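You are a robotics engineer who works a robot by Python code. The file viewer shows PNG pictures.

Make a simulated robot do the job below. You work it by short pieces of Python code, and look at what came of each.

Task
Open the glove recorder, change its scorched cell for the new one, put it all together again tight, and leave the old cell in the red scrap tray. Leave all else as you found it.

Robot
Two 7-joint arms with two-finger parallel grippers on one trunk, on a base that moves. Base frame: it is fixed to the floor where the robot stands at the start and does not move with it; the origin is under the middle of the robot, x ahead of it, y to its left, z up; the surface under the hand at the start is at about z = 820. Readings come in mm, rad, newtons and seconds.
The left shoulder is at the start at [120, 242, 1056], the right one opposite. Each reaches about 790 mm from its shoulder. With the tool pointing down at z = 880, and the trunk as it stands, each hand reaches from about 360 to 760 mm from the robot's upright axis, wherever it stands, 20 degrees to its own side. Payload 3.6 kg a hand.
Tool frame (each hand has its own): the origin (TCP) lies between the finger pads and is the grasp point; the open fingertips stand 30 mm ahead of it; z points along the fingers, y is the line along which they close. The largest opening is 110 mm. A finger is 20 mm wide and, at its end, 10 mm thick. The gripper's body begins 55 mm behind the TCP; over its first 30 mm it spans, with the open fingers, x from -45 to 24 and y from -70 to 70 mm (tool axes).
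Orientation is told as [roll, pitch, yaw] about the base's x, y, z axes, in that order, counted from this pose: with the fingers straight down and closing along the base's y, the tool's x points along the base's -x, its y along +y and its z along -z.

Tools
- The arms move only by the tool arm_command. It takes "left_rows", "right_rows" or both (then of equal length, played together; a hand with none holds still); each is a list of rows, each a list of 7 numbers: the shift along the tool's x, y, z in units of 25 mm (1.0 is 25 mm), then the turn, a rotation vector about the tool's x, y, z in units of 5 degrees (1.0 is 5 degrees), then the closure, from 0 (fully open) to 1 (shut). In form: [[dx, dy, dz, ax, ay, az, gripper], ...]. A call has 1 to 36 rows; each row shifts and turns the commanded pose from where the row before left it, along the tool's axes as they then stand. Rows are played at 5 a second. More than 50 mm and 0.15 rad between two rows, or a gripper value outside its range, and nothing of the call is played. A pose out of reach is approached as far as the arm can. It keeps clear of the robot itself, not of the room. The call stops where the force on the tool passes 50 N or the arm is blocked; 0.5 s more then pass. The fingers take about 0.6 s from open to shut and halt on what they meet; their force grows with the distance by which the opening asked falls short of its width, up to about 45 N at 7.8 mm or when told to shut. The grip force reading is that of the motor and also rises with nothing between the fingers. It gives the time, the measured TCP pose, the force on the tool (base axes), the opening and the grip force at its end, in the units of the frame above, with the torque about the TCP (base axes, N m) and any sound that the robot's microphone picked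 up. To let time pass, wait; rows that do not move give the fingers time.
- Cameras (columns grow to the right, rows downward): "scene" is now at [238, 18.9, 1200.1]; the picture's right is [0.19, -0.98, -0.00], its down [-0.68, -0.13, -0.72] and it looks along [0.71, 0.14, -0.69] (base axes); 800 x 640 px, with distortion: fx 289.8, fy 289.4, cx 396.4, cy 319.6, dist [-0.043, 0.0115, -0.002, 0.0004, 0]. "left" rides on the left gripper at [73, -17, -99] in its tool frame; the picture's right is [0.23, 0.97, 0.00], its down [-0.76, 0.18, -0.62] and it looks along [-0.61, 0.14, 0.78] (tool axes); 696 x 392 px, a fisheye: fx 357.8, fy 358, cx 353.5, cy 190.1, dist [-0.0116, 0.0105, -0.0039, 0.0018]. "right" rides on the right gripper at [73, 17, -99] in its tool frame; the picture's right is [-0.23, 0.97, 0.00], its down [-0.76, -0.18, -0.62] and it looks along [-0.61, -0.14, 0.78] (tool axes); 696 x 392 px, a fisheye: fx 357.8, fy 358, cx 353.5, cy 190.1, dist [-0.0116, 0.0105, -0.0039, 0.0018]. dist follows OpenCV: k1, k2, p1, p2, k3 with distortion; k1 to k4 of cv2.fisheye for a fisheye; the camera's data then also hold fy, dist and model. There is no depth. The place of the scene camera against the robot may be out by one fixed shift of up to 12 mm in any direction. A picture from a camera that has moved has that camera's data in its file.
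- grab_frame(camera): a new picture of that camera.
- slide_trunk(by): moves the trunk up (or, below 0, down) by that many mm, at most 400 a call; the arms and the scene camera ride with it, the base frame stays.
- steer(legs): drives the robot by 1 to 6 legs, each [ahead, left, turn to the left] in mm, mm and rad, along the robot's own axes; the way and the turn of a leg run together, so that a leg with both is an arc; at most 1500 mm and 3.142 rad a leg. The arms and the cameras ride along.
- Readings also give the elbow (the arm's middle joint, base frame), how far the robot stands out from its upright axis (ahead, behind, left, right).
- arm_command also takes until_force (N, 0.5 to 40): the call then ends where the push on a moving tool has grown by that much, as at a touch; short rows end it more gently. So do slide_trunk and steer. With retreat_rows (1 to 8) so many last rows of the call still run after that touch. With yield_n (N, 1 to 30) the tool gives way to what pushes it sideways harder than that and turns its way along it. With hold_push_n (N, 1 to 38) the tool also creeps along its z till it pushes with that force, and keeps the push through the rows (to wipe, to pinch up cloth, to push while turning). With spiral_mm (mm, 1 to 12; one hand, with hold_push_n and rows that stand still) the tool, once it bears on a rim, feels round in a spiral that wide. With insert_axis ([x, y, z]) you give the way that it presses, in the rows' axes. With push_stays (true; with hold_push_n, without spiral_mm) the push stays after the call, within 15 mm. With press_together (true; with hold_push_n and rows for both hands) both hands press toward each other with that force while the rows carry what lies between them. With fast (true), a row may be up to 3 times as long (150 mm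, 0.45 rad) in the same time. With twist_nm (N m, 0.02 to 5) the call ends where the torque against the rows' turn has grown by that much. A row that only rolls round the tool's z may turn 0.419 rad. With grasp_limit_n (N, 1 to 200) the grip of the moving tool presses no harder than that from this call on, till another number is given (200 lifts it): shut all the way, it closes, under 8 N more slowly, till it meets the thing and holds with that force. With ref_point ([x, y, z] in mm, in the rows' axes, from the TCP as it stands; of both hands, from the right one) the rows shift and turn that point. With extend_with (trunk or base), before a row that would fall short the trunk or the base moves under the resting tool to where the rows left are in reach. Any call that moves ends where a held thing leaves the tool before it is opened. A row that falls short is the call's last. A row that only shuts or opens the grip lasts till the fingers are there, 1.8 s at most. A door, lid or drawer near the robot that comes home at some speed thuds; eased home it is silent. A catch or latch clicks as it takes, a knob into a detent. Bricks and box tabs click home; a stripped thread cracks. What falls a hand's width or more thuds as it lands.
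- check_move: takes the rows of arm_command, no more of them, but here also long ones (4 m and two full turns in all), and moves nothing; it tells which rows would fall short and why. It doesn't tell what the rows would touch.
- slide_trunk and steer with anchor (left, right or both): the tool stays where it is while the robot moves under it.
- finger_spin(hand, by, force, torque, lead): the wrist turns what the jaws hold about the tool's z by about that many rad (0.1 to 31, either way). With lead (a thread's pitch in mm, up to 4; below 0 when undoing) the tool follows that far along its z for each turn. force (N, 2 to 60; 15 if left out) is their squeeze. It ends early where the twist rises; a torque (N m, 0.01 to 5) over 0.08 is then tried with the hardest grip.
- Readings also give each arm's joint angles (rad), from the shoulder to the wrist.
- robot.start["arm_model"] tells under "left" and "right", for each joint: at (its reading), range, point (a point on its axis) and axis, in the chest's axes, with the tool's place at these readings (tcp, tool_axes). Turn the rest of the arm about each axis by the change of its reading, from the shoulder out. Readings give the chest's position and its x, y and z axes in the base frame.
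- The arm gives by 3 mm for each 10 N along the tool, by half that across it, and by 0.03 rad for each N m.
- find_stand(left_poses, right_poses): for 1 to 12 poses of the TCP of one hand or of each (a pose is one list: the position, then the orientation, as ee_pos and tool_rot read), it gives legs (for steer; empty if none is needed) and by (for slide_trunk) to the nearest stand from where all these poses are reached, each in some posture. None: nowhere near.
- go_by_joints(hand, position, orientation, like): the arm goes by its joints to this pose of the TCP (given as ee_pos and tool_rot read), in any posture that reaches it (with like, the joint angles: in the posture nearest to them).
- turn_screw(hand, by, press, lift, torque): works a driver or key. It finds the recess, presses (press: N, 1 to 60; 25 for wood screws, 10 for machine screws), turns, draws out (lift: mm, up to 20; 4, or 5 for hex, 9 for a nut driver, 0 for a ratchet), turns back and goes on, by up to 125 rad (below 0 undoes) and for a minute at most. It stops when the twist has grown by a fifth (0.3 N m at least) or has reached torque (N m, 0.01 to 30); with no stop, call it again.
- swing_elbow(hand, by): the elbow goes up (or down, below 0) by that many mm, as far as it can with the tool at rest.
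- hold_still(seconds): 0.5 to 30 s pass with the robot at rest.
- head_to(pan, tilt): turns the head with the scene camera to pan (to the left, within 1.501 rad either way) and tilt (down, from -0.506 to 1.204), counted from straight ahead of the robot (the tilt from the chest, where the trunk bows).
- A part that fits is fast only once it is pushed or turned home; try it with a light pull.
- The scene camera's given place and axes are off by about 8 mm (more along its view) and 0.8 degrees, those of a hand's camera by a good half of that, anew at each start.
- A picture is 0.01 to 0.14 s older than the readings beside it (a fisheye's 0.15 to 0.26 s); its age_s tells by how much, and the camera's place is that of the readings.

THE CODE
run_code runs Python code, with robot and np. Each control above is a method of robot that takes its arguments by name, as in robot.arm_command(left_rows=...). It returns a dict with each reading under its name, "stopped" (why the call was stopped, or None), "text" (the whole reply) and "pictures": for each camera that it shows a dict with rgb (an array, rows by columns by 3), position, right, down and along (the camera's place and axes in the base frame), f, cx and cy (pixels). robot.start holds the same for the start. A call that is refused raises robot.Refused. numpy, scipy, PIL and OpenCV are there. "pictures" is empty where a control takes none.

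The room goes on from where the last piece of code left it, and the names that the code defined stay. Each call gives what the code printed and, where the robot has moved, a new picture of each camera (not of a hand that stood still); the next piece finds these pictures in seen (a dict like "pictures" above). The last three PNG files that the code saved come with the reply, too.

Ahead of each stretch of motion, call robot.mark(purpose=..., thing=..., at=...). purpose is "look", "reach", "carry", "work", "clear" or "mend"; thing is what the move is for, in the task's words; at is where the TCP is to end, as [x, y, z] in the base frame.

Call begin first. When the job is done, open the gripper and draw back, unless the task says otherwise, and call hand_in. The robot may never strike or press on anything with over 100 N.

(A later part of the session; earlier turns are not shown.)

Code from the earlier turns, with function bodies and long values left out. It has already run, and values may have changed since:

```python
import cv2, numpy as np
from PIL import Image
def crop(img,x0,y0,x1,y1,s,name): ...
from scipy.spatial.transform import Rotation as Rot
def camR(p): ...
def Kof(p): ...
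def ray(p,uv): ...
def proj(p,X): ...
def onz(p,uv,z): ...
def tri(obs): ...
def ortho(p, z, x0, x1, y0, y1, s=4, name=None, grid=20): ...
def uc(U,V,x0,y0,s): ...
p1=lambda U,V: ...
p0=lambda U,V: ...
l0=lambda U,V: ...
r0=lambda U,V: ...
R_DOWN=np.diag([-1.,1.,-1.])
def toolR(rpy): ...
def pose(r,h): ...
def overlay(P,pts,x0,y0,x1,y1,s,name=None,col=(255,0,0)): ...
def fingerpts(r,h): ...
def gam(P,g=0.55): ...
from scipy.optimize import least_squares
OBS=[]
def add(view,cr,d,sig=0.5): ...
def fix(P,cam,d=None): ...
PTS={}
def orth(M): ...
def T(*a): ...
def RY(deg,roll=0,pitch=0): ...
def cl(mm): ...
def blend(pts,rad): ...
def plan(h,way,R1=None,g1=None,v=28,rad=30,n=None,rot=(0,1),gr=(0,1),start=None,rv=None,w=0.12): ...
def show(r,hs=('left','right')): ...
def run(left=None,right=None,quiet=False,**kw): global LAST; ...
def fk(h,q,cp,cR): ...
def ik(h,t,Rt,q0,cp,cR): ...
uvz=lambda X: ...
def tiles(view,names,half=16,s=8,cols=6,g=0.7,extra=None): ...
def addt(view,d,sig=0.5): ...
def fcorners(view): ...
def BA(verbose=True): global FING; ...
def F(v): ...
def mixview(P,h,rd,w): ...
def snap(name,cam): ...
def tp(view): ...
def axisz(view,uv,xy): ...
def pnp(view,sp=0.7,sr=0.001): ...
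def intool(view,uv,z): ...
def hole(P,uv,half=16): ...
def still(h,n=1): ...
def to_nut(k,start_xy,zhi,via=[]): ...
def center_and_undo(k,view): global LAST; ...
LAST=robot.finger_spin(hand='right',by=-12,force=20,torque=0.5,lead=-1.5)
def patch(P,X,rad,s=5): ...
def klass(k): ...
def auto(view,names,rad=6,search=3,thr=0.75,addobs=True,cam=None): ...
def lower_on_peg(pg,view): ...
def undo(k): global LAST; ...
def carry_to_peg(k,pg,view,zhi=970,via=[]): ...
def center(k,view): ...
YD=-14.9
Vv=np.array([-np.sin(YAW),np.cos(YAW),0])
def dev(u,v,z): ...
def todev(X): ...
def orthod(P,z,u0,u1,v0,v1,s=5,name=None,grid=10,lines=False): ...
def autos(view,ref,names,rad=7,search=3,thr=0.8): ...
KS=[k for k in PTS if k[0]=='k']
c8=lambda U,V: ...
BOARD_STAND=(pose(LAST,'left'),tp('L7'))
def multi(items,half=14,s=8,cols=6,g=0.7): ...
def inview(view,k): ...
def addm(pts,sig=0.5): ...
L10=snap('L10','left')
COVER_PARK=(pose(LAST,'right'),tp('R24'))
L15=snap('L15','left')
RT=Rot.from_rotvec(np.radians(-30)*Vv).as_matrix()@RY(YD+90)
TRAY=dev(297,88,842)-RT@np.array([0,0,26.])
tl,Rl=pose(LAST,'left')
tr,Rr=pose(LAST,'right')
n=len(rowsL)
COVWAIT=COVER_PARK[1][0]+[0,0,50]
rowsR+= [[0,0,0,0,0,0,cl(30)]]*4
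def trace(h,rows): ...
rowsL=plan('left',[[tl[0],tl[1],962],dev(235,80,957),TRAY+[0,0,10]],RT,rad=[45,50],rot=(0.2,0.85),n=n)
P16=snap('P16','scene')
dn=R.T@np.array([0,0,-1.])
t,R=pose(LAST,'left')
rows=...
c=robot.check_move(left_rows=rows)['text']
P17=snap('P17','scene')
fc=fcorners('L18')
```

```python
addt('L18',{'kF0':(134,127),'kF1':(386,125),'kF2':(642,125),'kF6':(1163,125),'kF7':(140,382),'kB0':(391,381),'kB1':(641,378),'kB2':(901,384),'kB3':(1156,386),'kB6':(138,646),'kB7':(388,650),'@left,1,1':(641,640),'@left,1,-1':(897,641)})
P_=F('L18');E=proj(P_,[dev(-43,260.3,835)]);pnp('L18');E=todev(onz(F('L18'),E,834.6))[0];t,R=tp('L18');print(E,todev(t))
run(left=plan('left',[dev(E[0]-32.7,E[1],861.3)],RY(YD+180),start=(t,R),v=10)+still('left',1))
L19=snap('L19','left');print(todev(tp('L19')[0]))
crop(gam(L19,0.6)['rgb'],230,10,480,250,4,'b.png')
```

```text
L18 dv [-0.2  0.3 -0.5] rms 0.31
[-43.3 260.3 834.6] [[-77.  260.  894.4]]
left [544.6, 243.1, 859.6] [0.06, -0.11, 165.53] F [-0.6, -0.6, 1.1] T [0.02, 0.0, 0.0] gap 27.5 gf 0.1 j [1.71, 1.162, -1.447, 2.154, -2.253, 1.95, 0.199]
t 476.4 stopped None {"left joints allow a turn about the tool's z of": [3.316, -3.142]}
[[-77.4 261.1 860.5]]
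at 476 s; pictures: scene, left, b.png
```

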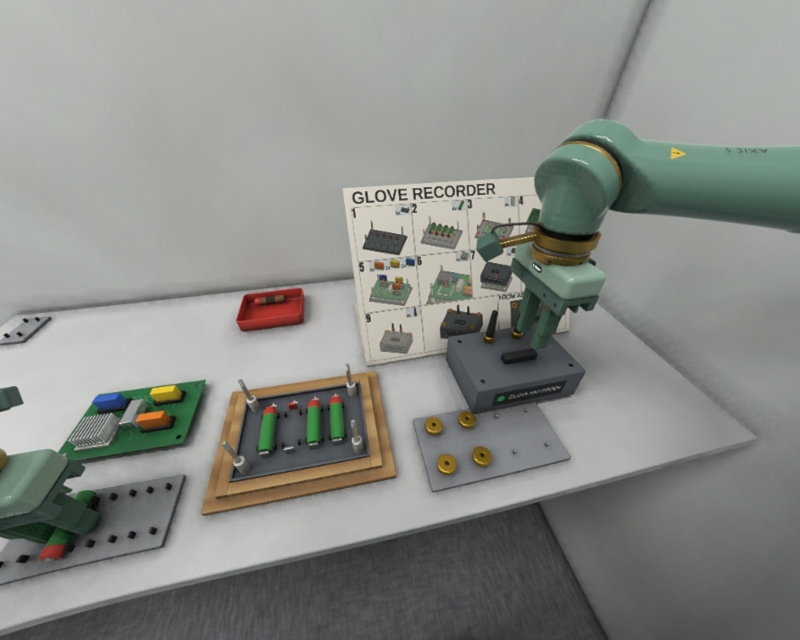

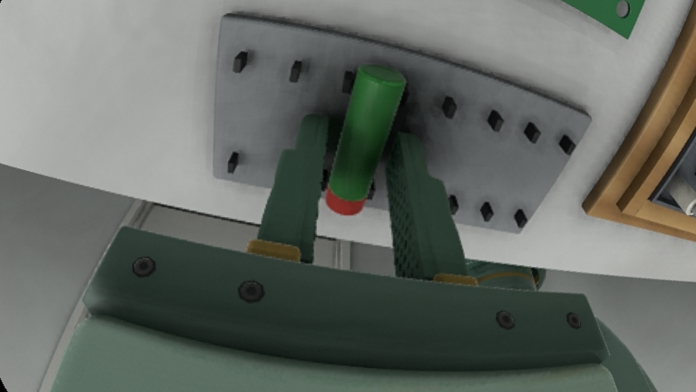

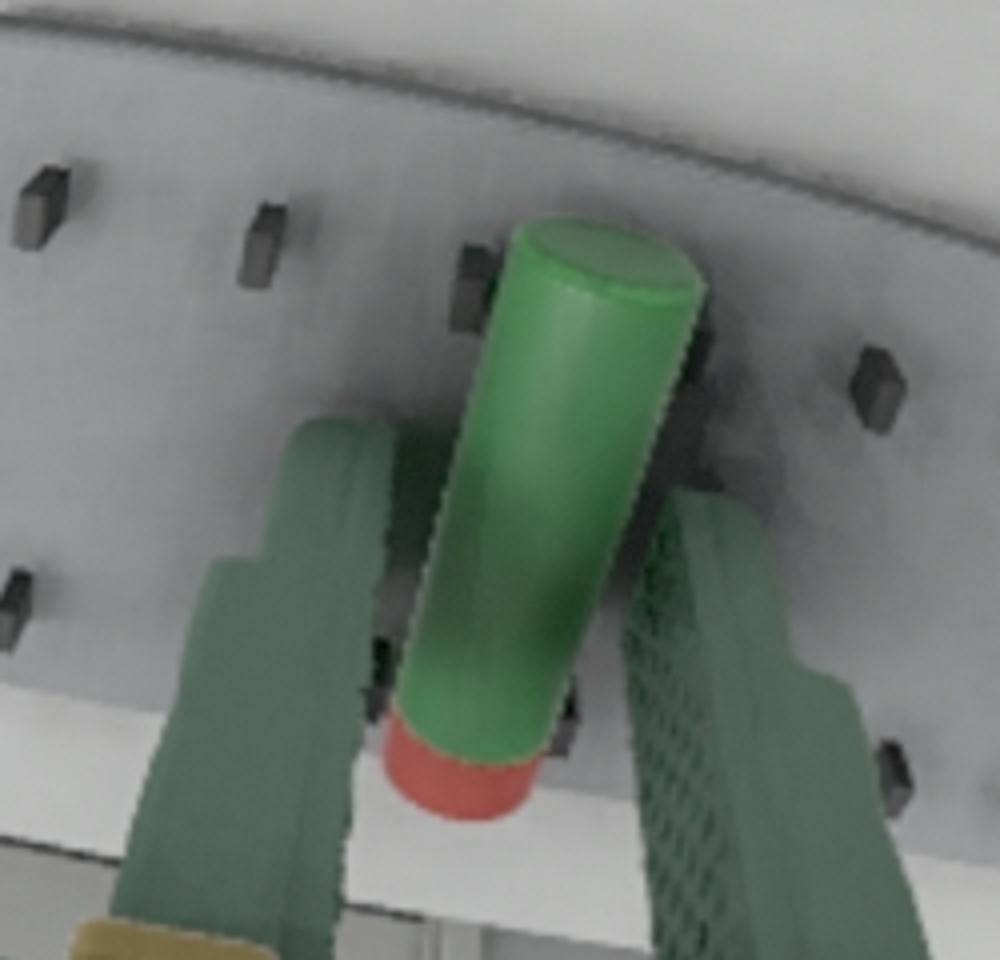

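```python
eo=intool('L15',uc(588,272,230,10,4),26.5);en=intool('L19',uc(608,255,230,10,4),26);print(eo,en)
e=en-eo
run(left=[[e[0]/25,e[1]/25,-0.4/25,0,0,0.08,cl(23)]]+[[0,0,0,0,0,0,1]]*3)
L20=snap('L20','left');print(todev(tp('L20')[0]))
crop(gam(L20,0.6)['rgb'],230,10,480,250,4,'b.png')
```

```text
[31.6 -0.7 26.5] [33.8  0.6 26. ]
left [547.1, 241.2, 860.9] [0.0, -0.29, 165.01] F [-0.7, 3.0, 0.1] T [0.07, 0.0, 0.02] gap 16.6 gf 45.2 j [1.714, 1.152, -1.45, 2.145, -2.255, 1.955, 0.188]
t 477.5 stopped None {'left_mean force': [-0.12, 2.84, -0.13], 'right_mean force': [0.21, -0.47, 0.12], "left joints allow a turn about the tool's z of": [3.316, -3.142]}
[[-74.7 260.2 860.3]]
at 478 s; pictures: scene, left, b.png
```

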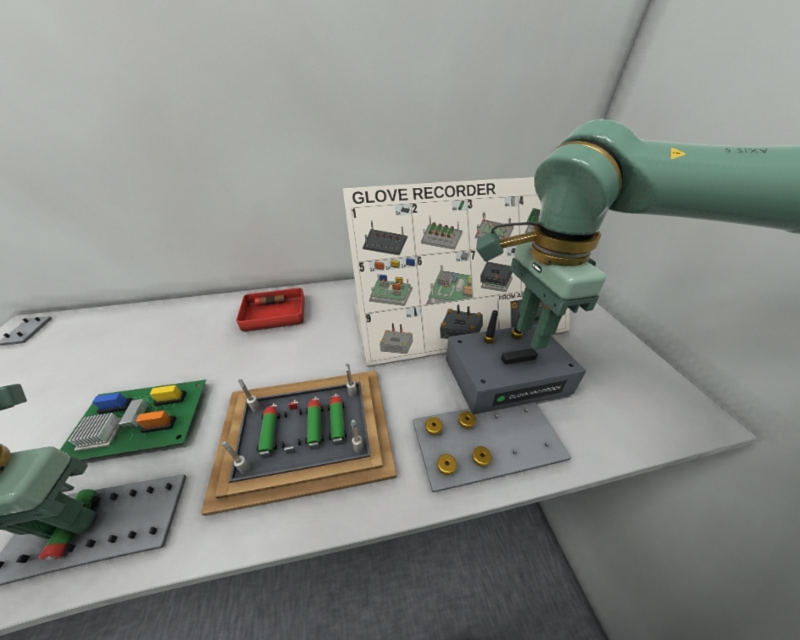

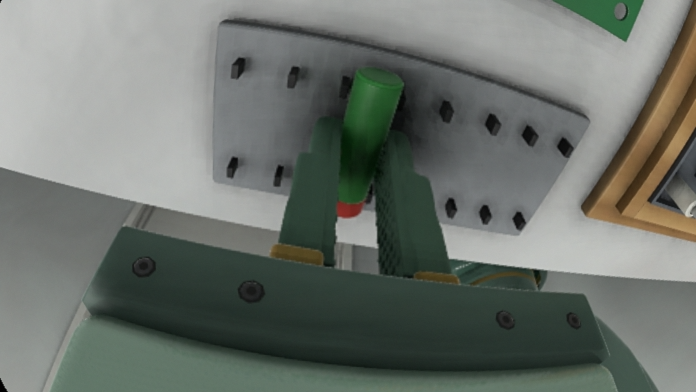

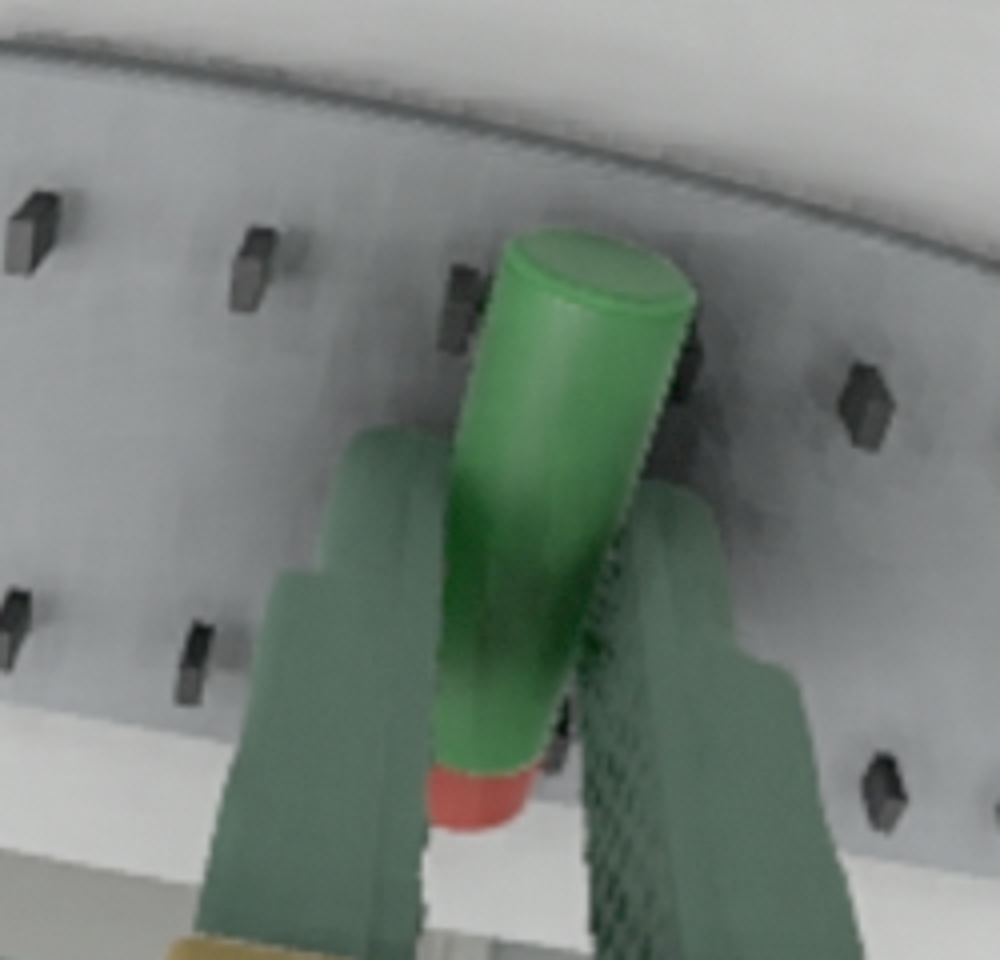

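```python
robot.mark(purpose="carry", thing="new cell to the empty cradle", at=list(dev(-0.5,15,871)))
t,R=pose(LAST,'left');up=R.T@np.array([0,0,1.])
run(left=[[*(up*d/25),0,0,0,1] for d in [3,5,5]],until_force=8)
if LAST['stopped'] is None and LAST['left_force'][2]>-2.5:
    t,R=pose(LAST,'left');R1_=RY(YD)
    rv=Rot.from_matrix(R.T@R1_).as_rotvec()
    if rv[2]<0: a=np.linalg.norm(rv);rv=-rv/a*(2*np.pi-a)
    print(rv)
    rows=plan('left',[[t[0],t[1],962],dev(-0.5,15,962),dev(-0.5,15,892)],R1_,rv=rv,rad=[45,30],rot=(0.03,0.9),w=0.145)
    c=robot.check_move(left_rows=rows)['text'];assert 'every' in c,c
    for a,Ra in trace('left',rows)[-10:]: print(todev(a),np.degrees(Rot.from_matrix(Ra@R_DOWN.T).as_euler('xyz')))
    run(left=rows);run(left=still('left',1),quiet=True)
    L21=snap('L21','left');print(todev(tp('L21')[0]))
    crop(gam(L21,0.6)['rgb'],230,10,480,250,4,'b.png')
```

```text
left [547.0, 239.5, 873.4] [0.06, -0.17, 164.95] F [1.1, -0.2, 0.0] T [-0.02, 0.0, 0.04] gap 16.6 gf 45.0 j [1.742, 1.15, -1.438, 2.145, -2.241, 1.988, 0.175]
t 478.5 stopped None {"left joints allow a turn about the tool's z of": [3.316, -3.316]}
[ 0.  -0.   3.1]
[[-17.1  69.4 962. ]] [ 0.1 -0.  26.4]
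[[-12.6  54.7 962. ]] [ 0.1  0.  18.2]
[[ -8.1  39.9 961.9]] [0.  0.  9.9]
[[ -3.8  25.9 957.5]] [0.  0.  1.6]
[[ -1.1  17.  945.7]] [ 0.   0.  -6.6]
[[ -0.5  15.  930.5]] [  0.    0.  -14.9]
[[ -0.5  15.  915.1]] [  0.    0.  -14.9]
[[ -0.5  15.  902.3]] [  0.    0.  -14.9]
[[ -0.5  15.  894.6]] [  0.    0.  -14.9]
[[ -0.5  15.  892. ]] [  0.    0.  -14.9]
left [557.9, -13.6, 891.5] [0.4, 0.17, -14.78] F [0.0, -0.5, 0.5] T [-0.03, 0.0, -0.02] gap 16.6 gf 45.5 j [2.018, 0.335, -1.705, 1.78, -1.979, 1.768, -2.423]
t 484.4 stopped None {"left joints allow a turn about the tool's z of": [0.524, -5.934]}
[[  0.7  16.7 891.7]]
at 485 s; pictures: scene, left, b.png
```

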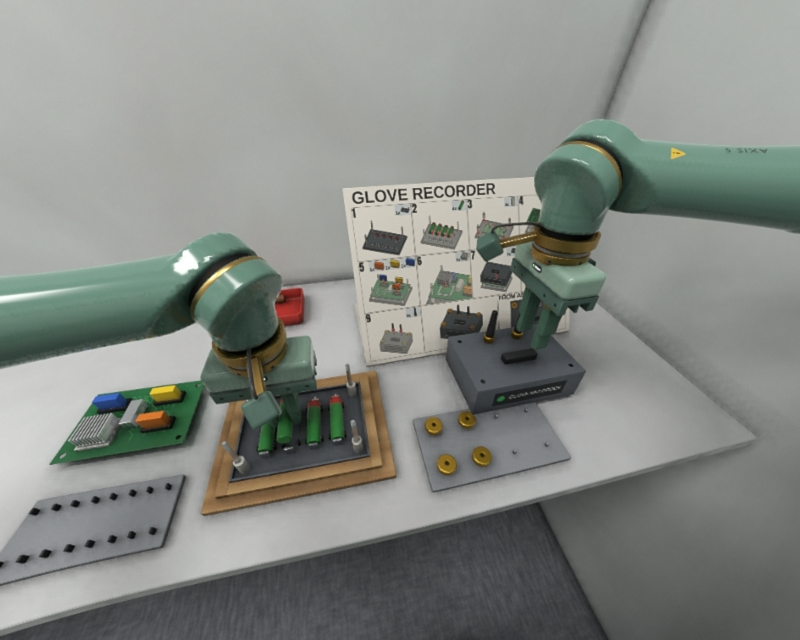

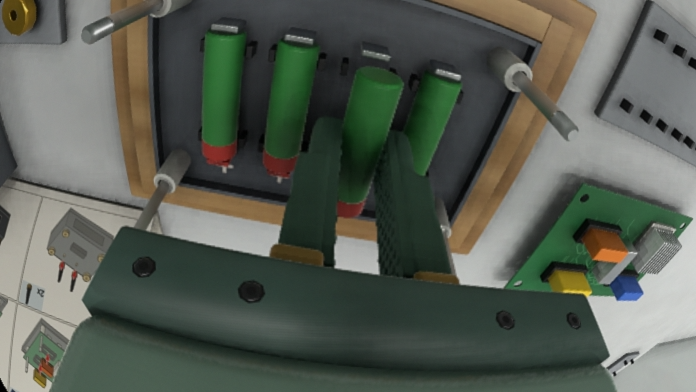

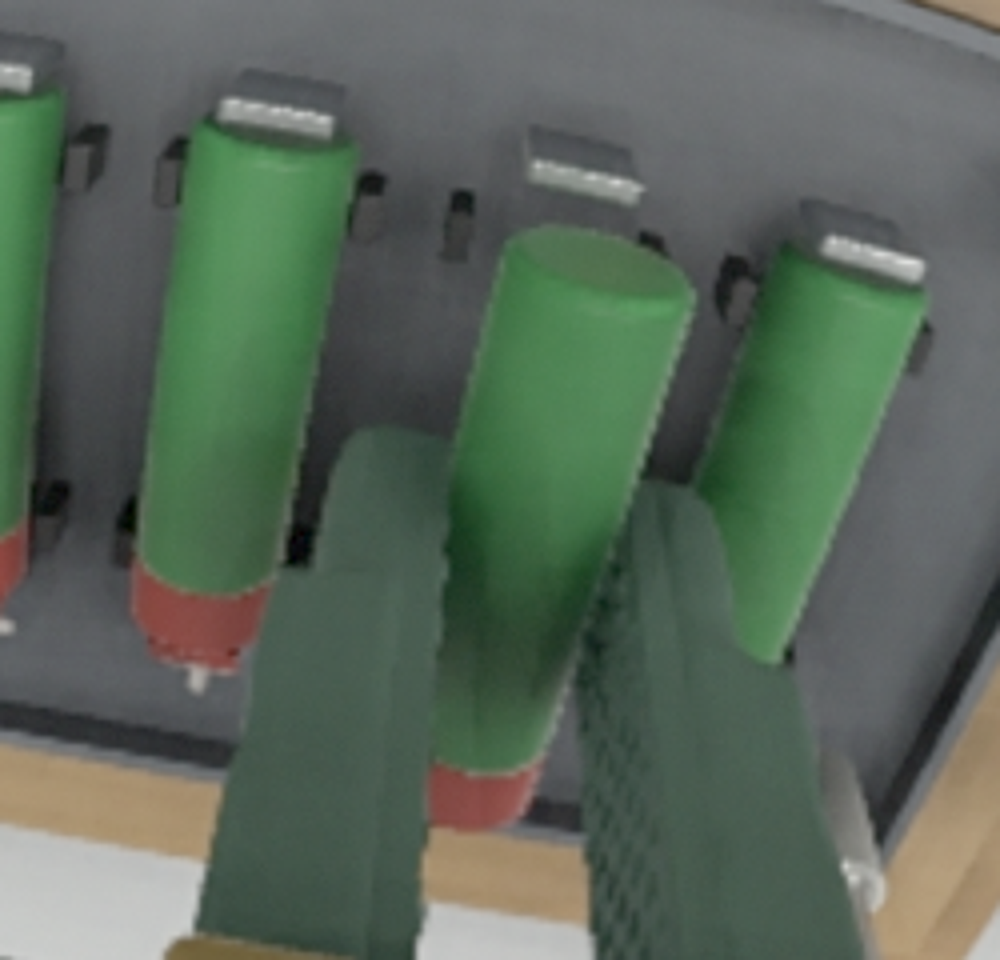

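```python
for i,v in enumerate((47.9,15.9,-16,-47.9)):
    PTS['n%d'%i]=dev(-34.6,v,847.5);PTS['x%d'%i]=dev(44,v,836)
ks=['n0','n1','n2','n3','x2','x3','tFL','tFR']
Image.fromarray(multi([(v,k) for v in('L8','L10','L21') for k in ks],half=20,s=5,cols=8)).save('a.png')
a=np.array(Image.fromarray(gam(L15,0.6)['rgb'][55:115,340:420]).resize((880,660),Image.BICUBIC));b=np.array(Image.fromarray(gam(L21,0.6)['rgb'][55:115,340:420]).resize((880,660),Image.BICUBIC))
Image.fromarray(np.hstack([a,b])).save('b.png')
```

```text
at 485 s; pictures: a.png, b.png
```

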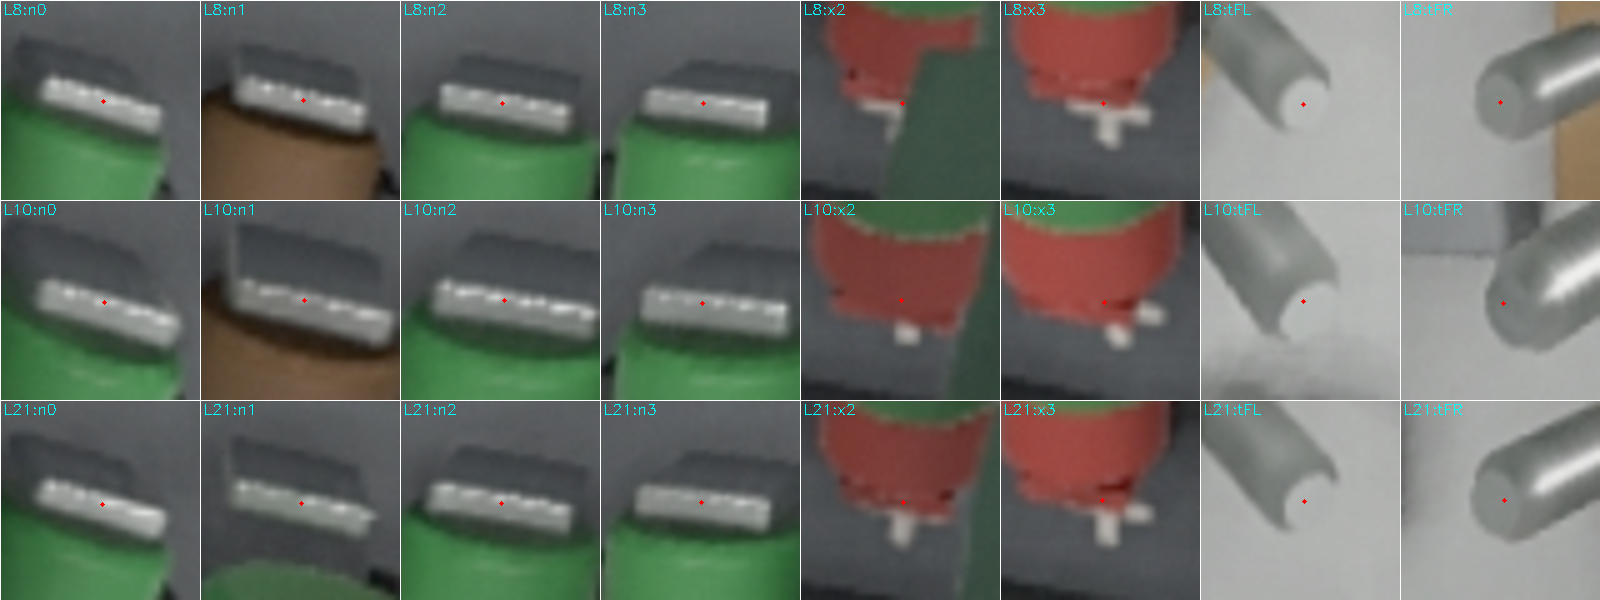

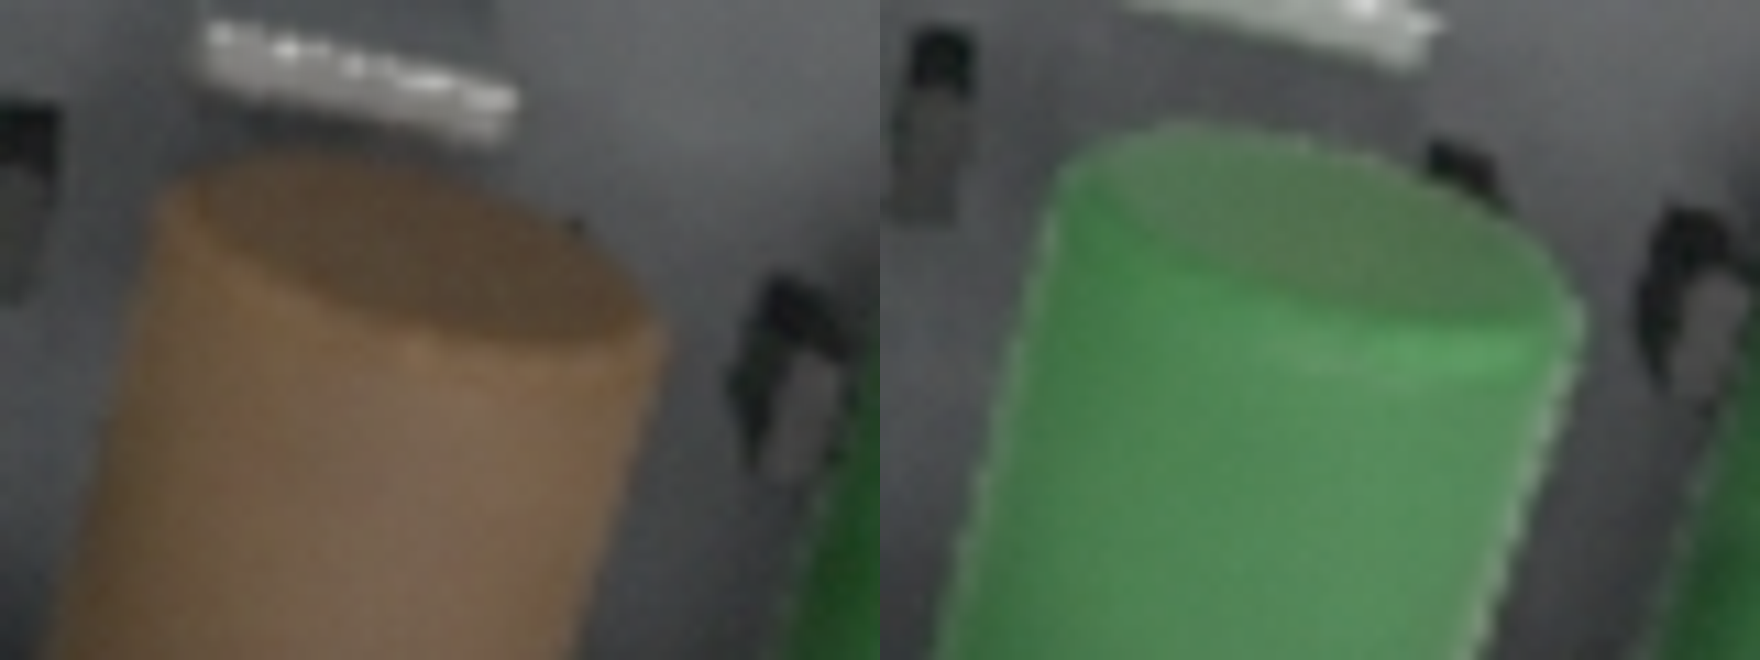

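```python
addm([(101,105),(302,104),(505,107),(706,108),(109,313),(311,312),(514,309),(715,312),(1308,310),(101,507),(300,507),(501,507),(703,508),(1309,506),(1495,505)],0.4)
def edge_along(P,X0,X1,fn):
    S_=np.linspace(0,1,61)[:,None];uv=proj(P,X0+(X1-X0)*S_).astype(np.float32)
    c=cv2.remap(P['rgb'].astype(np.float32),uv[None,:,0],uv[None,:,1],cv2.INTER_LINEAR)[0];f=fn(c);a,b=np.median(f[:12]),np.median(f[-12:])
    if a-b<6: return None
    i=np.where((f[:-1]>=(a+b)/2)&(f[1:]<(a+b)/2))[0]
    if not len(i): return None
    i=i[np.argmin(abs(i-30))];w=(f[i]-(a+b)/2)/(f[i]-f[i+1]);return (i+w)/60
def fitcell(view,body,x0):
    P=F(view);t,R=tp(view);red=lambda c:c[:,0]-c[:,1];x=np.array(x0,float);o=R.T@(P['position']-t)
    def model(x):
        Q=Rot.from_euler('zy',x[3:5],degrees=True).as_matrix();c=x[:3];oc=Q.T@(o-c);pts=[]
        ph0=np.arctan2(oc[2],oc[1]);dl=np.arccos(9/np.hypot(oc[1],oc[2]))
        for sg,xs in((1,(28,24,20,16,12)),(-1,(28,24,20,16,12))):
            nrm=np.array([0,np.cos(ph0+sg*dl),np.sin(ph0+sg*dl)])
            for xx in xs: pts.append((np.array([xx,0,0])+9*nrm,nrm,body))
        for a in(-30,-15,0,15,30):
            r_=np.array([0,np.sin(np.radians(a)),np.cos(np.radians(a))]);pts.append((np.array([32.5,0,0])+8.5*r_,np.array([1.,0,0]),body))
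        for a in(-10,5,20):
            r_=np.array([0,np.sin(np.radians(a)),-np.cos(np.radians(a))]);pts.append((np.array([-32,0,0])+9*r_,np.array([-1.,0,0]),red))
        return [(t+R@(c+Q@p),R@Q@n,f) for p,n,f in pts]
    for it in range(4):
        tg=[]
        for X,n,f in model(x):
            s_=edge_along(P,X-2.5*n,X+2.5*n,f)
            if s_ is None: tg.append(None);continue
            a,b=proj(P,[X-2.5*n,X+2.5*n]);tg.append((proj(P,X+(5*s_-2.5)*n)[0],(b-a)/np.linalg.norm(b-a)))
        f=lambda x:np.r_[[(proj(P,m[0])[0]-g[0])@g[1] for m,g in zip(model(x),tg) if g is not None],x[3]/3,x[4]/0.3]
        s_=least_squares(f,x);x=s_.x
    print(view,x.round(2).tolist(),len(s_.fun),np.std(s_.fun).round(2));return x
brown=lambda c:c[:,0]-c[:,2];green=lambda c:c[:,1]-(c[:,0]+c[:,2])/2
co=fitcell('L15',brown,[0,0,28,0,0]);fitcell('L16',lambda c:c[:,1]*2-c[:,0]*0.5,[0,0,28,0,0]);cn=fitcell('L21',green,[0,0,25,0,0]);fitcell('L20',green,[0,0,25,0,0]);fitcell('L19',green,[2,1,25,0,0])
print()
for k in('n0','n1','n2','n3'):
    ob=[o for o in OBS if o[0]=='L8' and o[1]==k][0];PTS[k]=onz(F('L8'),ob[2],845.5)[0];print(todev(PTS[k]))
pnp('L10',1.5,0.002);pnp('L21',1.5,0.002)
for v in('L10','L21'): print(v,todev(tp(v)[0]),np.degrees(Rot.from_matrix(tp(v)[1]@R_DOWN.T).as_euler('xyz')).round(2).tolist())
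```

```text
L8 n0; L8 n1; L8 n2; L8 n3; L10 n0; L10 n1; L10 n2; L10 n3; L10 tFL; L21 n0; L21 n1; L21 n2; L21 n3; L21 tFL; L21 tFR; L15 [-2.66, 0.69, 31.56, -0.42, 0.03] 20 0.2
L16 [-2.3, -0.01, 30.99, 0.58, 0.07] 18 0.43
L21 [-0.11, 0.59, 27.62, -0.16, 0.02] 20 0.14
L20 [-0.45, 0.43, 27.93, 0.41, -0.01] 20 0.19
L19 [0.81, 1.01, 28.25, 0.27, -0.01] 20 0.18

[[-33.6  48.5 845.5]]
[[-33.7  16.2 845.5]]
[[-33.8 -15.8 845.5]]
[[-33.7 -48.1 845.5]]
L10 dv [-0.5 -0.5 -0.1] rms 0.34
L21 dv [ 0.1 -0.5  0.5] rms 0.26
L10 [[ -0.6  16.3 870.5]] [-0.44, -0.2, -15.14]
L21 [[  0.8  16.8 891. ]] [0.36, 0.01, -14.87]
at 485 s; pictures: none, as the robot has not moved
```

```python
t10,R10_=tp('L10');t21,R21_=tp('L21')
c_old=np.array([-1.9,0.6,29.5]);c_new=np.array([0.4,0.5,25.9])
cellpos=t10+R10_@c_old;Rt=RY(YD-0.1);TG=cellpos-Rt@c_new;print(todev(cellpos),todev(TG))
robot.mark(purpose="work", thing="new cell (press into the cradle)", at=list(TG))
run(left=plan('left',[TG+[0,0,17]],Rt,start=(t21,R21_),n=3),quiet=True)
run(left=[[0,0,2/25,0,0,0,1]]*9,until_force=12)
print(LAST['text'].split('\n')[-1],todev(LAST['left_ee_pos']))
L22=snap('L22','left')
a=np.array(Image.fromarray(gam(L10,0.6)['rgb'][30:230,270:470]).resize((800,800),Image.BICUBIC));b=np.array(Image.fromarray(gam(L22,0.6)['rgb'][30:230,270:470]).resize((800,800),Image.BICUBIC))
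Image.fromarray(np.hstack([a,b])).save('b.png')
```

```text
[[  1.4  16.7 841. ]] [[  1.8  16.2 866.9]]
left [559.2, -15.0, 869.5] [-0.34, -0.4, -14.73] F [1.4, 1.3, 6.8] T [0.05, -0.01, -0.01] gap 16.6 gf 45.0 j [1.962, 0.34, -1.703, 1.787, -2.028, 1.742, -2.402]
t 488.0 stopped None {"left joints allow a turn about the tool's z of": [0.524, -5.934]}
head pan, tilt: [-0.353, 0.702] [[  2.5  15.8 869.5]]
at 488 s; pictures: scene, left, b.png
```

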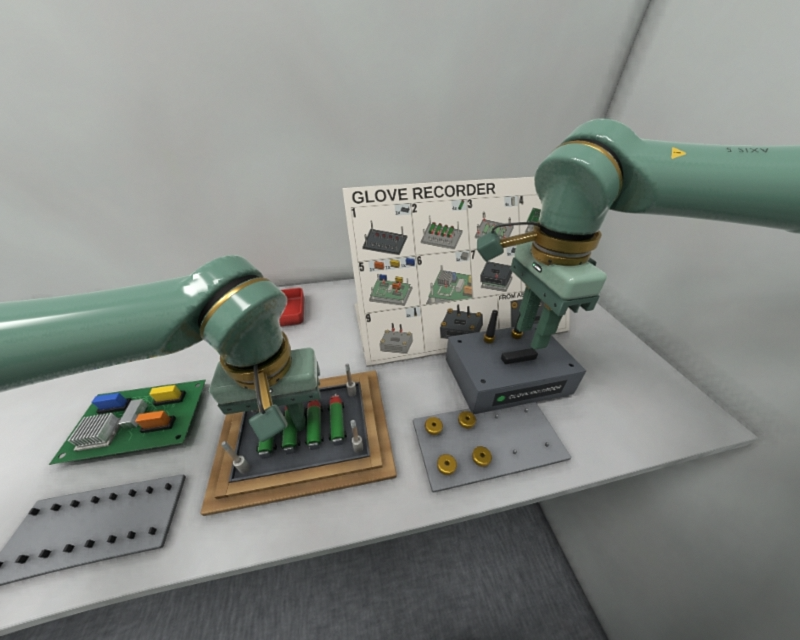

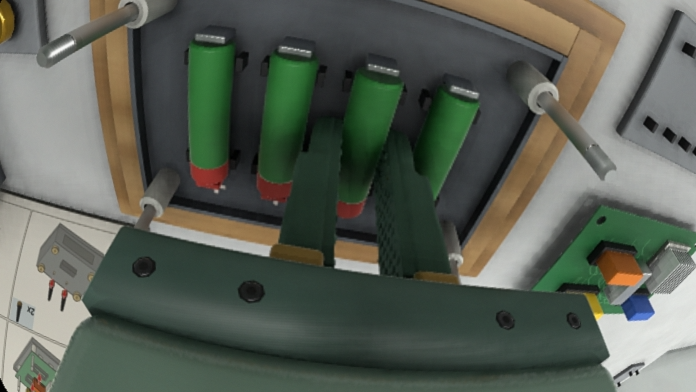

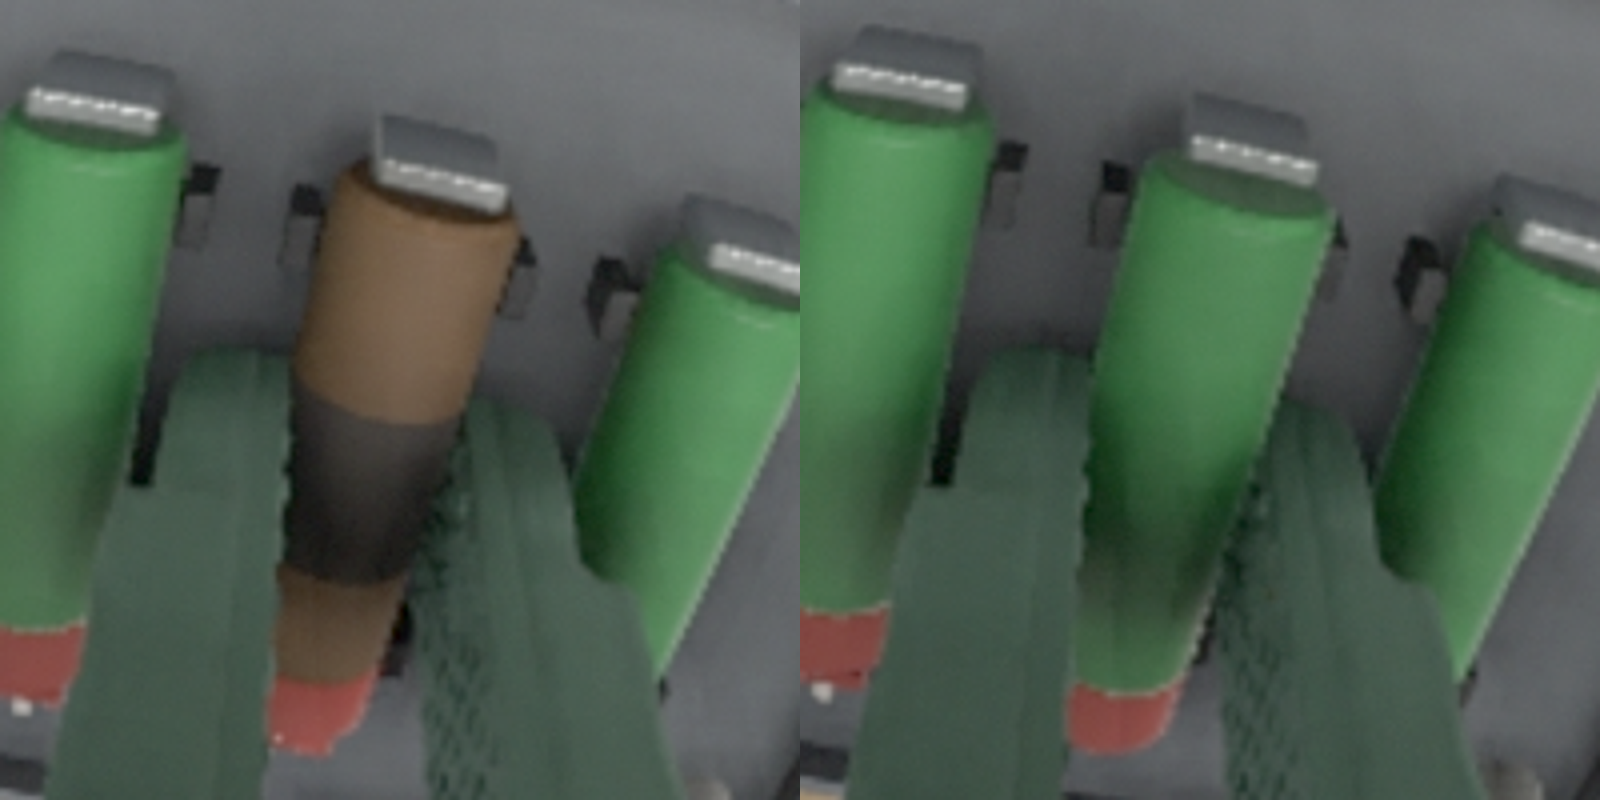

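```python
run(left=[[0.3/25,0,1.2/25,0,0,0,1]]+[[0,0,1.2/25,0,0,0,1]]*3+still('left',2),until_force=20)
print(LAST['text'].split('\n')[-1],todev(LAST['left_ee_pos']))
L23=snap('L23','left')
b=np.array(Image.fromarray(gam(L23,0.6)['rgb'][30:230,270:470]).resize((800,800),Image.BICUBIC))
Image.fromarray(np.hstack([a,b])).save('b.png')
```

```text
left [557.3, -14.2, 865.0] [-0.23, -0.4, -14.73] F [2.2, 2.4, 10.8] T [0.07, 0.07, 0.02] gap 16.6 gf 45.2 j [1.957, 0.337, -1.709, 1.784, -2.032, 1.738, -2.4]
t 489.4 stopped None {'left_mean force': [2.36, 2.71, 10.66], 'right_mean force': [-0.35, -0.05, 0.14], "left joints allow a turn about the tool's z of": [0.698, -5.76], 'heard': 'snap'}
heard: snap [[  0.4  16.1 865. ]]
at 489 s; pictures: scene, left, b.png
```

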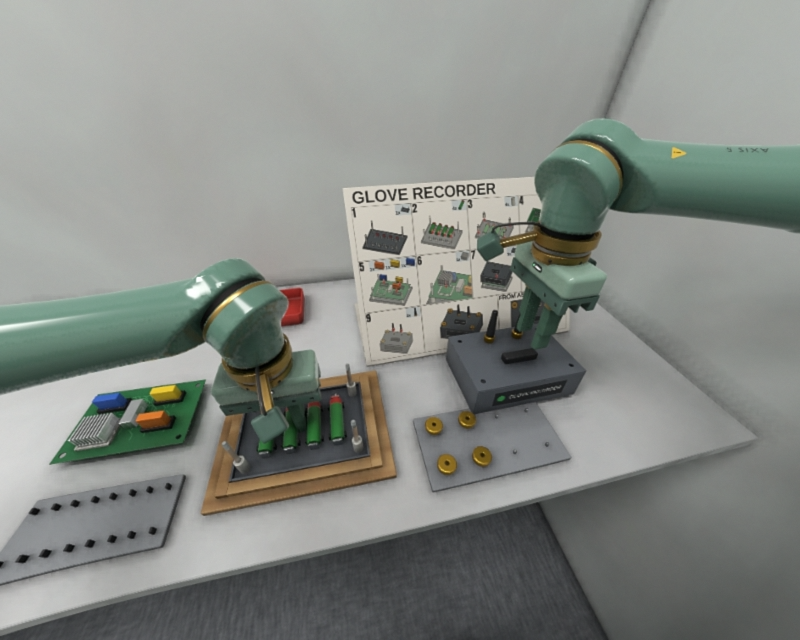

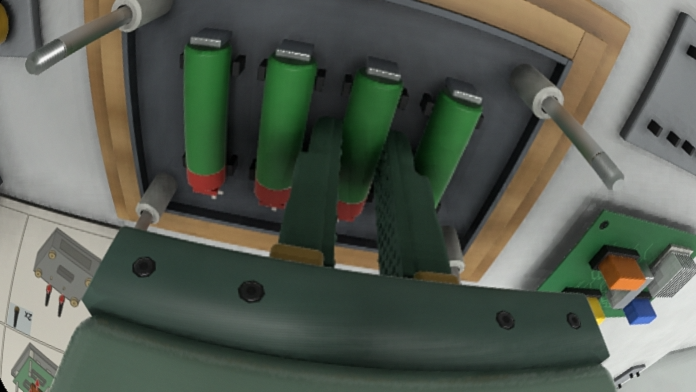

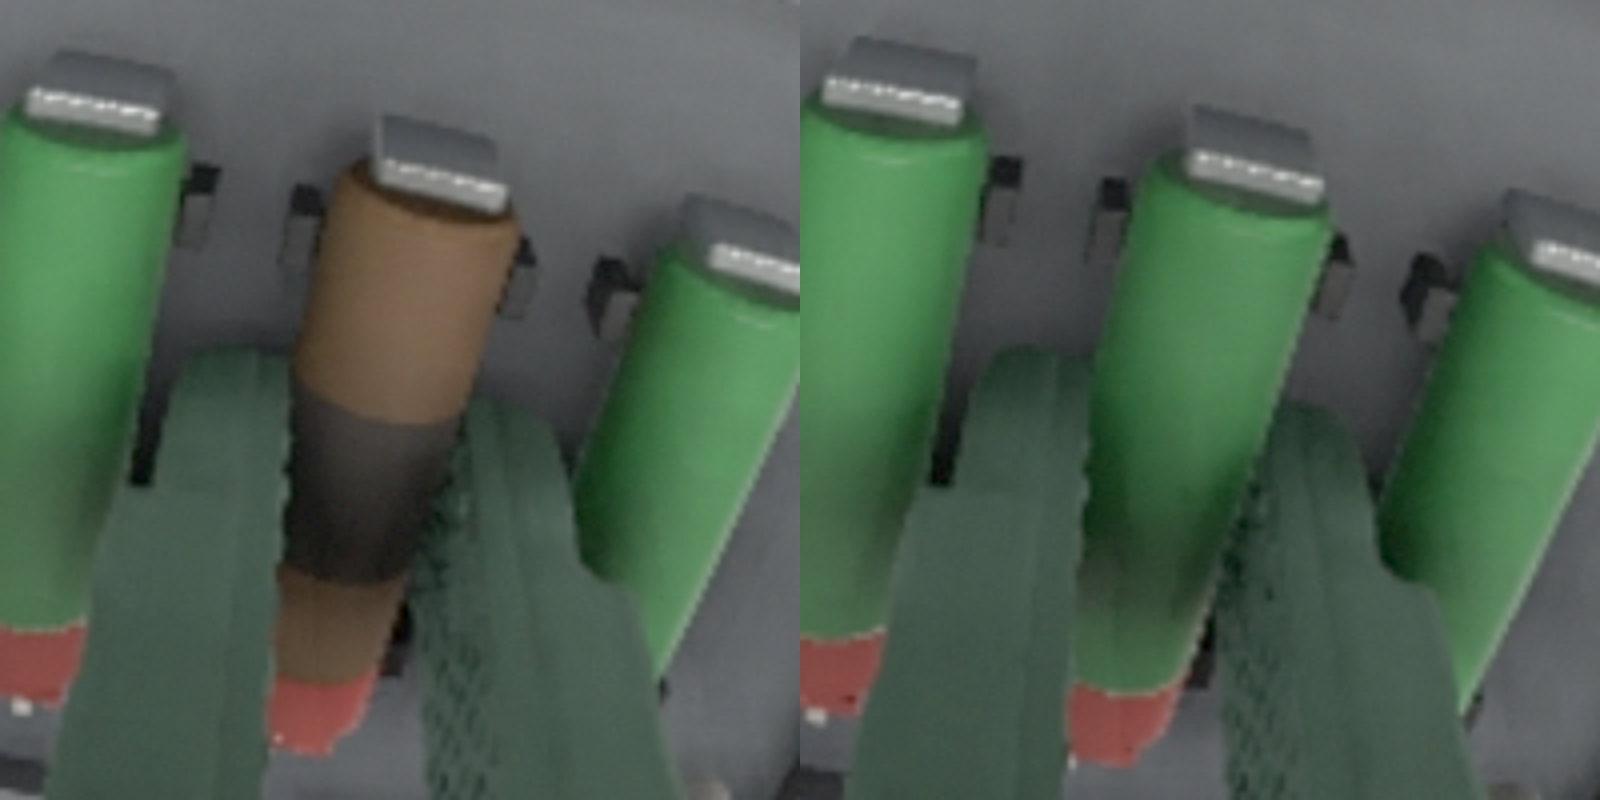

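```python
robot.mark(purpose="work", thing="new cell (light pull to check)", at=list(dev(0.5,16,867)))
run(left=[[0,0,-2.4/25,0,0,0,1]]*2+still('left',3))
L24=snap('L24','left')
b=np.array(Image.fromarray(gam(L24,0.6)['rgb'][30:230,270:470]).resize((800,800),Image.BICUBIC))
Image.fromarray(b).save('b.png')
```

```text
left [557.3, -14.2, 865.0] [-0.23, -0.29, -14.73] F [2.0, 1.2, -1.9] T [0.05, -0.04, -0.01] gap 16.6 gf 44.8 j [1.958, 0.337, -1.709, 1.787, -2.032, 1.738, -2.396]
t 490.5 stopped None {'left_mean force': [2.06, 0.93, -0.85], 'right_mean force': [0.01, 0.14, -0.17], "left joints allow a turn about the tool's z of": [0.524, -5.934]}
at 491 s; pictures: scene, b.png
```

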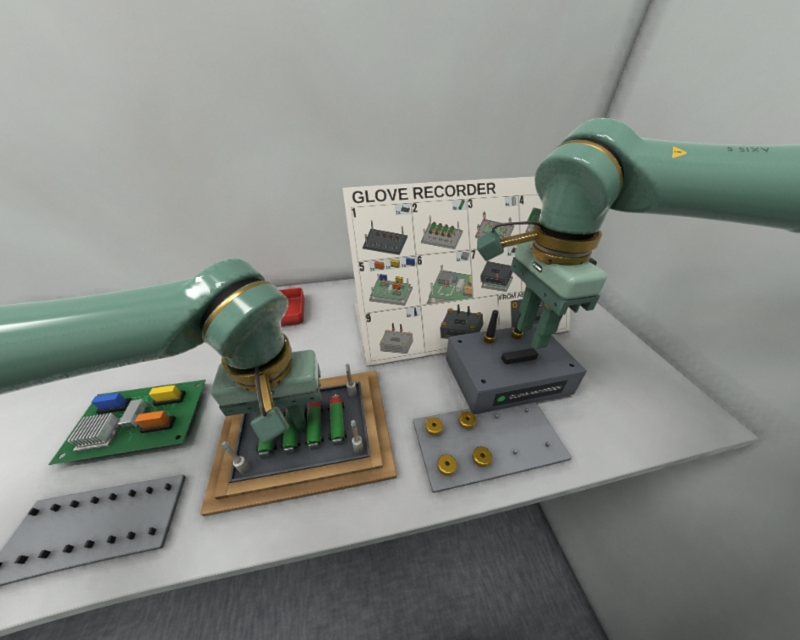

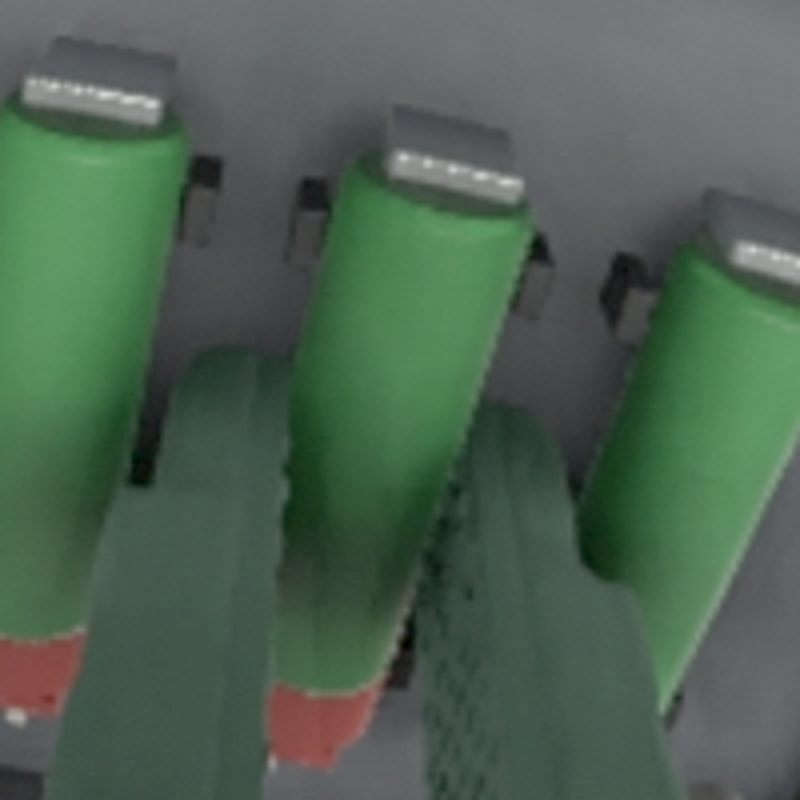

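```python
run(left=[[0,0,-1.1/25,0,0,0,1]]+still('left',3))
L24=snap('L24','left')
b=np.array(Image.fromarray(gam(L24,0.6)['rgb'][30:230,270:470]).resize((800,800),Image.BICUBIC))
Image.fromarray(b).save('b.png')
if LAST['left_mean force'][2]<-2.3 and 'heard' not in LAST:
    robot.mark(purpose="clear", thing="new cell in its cradle", at=list(dev(0.5,16,900)))
    run(left=[[0,0,1/25,0,0,0,cl(20.6)]]+[[0,0,0,0,0,0,cl(20.6)]])
    tb,Rb=BOARD_STAND[1]
    robot.mark(purpose="reach", thing="circuit board on its stand (grip bar)", at=list(tb))
    t,R=pose(LAST,'left')
    rows=plan('left',[[t[0],t[1],962],[tb[0],tb[1],950],tb+[0,0,30]],Rb,g1=cl(52),rad=[45,30],rot=(0.22,0.88),gr=(0.25,0.6))
    c=robot.check_move(left_rows=rows)['text'];assert 'every' in c,c
    run(left=rows+[[0,0,0,0,0,0,cl(52)]])
    L25=snap('L25','left');P18=snap('P18','scene')
    crop(gam(P18,0.75)['rgb'],190,350,410,520,6,'a.png')
```

```text
left [557.3, -14.1, 865.1] [-0.34, -0.29, -14.73] F [1.1, -0.1, -3.4] T [0.01, -0.02, -0.01] gap 16.6 gf 45.1 j [1.958, 0.34, -1.707, 1.789, -2.03, 1.737, -2.396]
t 491.4 stopped None {'left_mean force': [1.02, -0.63, -3.95], 'right_mean force': [-0.02, 0.32, -0.05], "left joints allow a turn about the tool's z of": [0.524, -5.934]}
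left [557.2, -15.7, 867.0] [-0.34, -0.29, -14.73] F [0.8, 0.0, 0.0] T [-0.01, 0.05, 0.0] gap 20.2 gf 0.1 j [1.958, 0.34, -1.707, 1.789, -2.03, 1.737, -2.398]
t 492.1 stopped None {"left joints allow a turn about the tool's z of": [0.524, -5.934]}
left [679.5, 194.3, 896.4] [-0.17, -0.23, 74.71] F [0.6, -0.3, -0.4] T [-0.06, 0.01, -0.01] gap 52.3 gf 0.1 j [1.974, 0.768, -1.674, 1.545, -2.093, 1.892, -1.574]
t 497.1 stopped None {"left joints allow a turn about the tool's z of": [1.396, -4.887]}
at 497 s; pictures: scene, left, b.png, a.png
```

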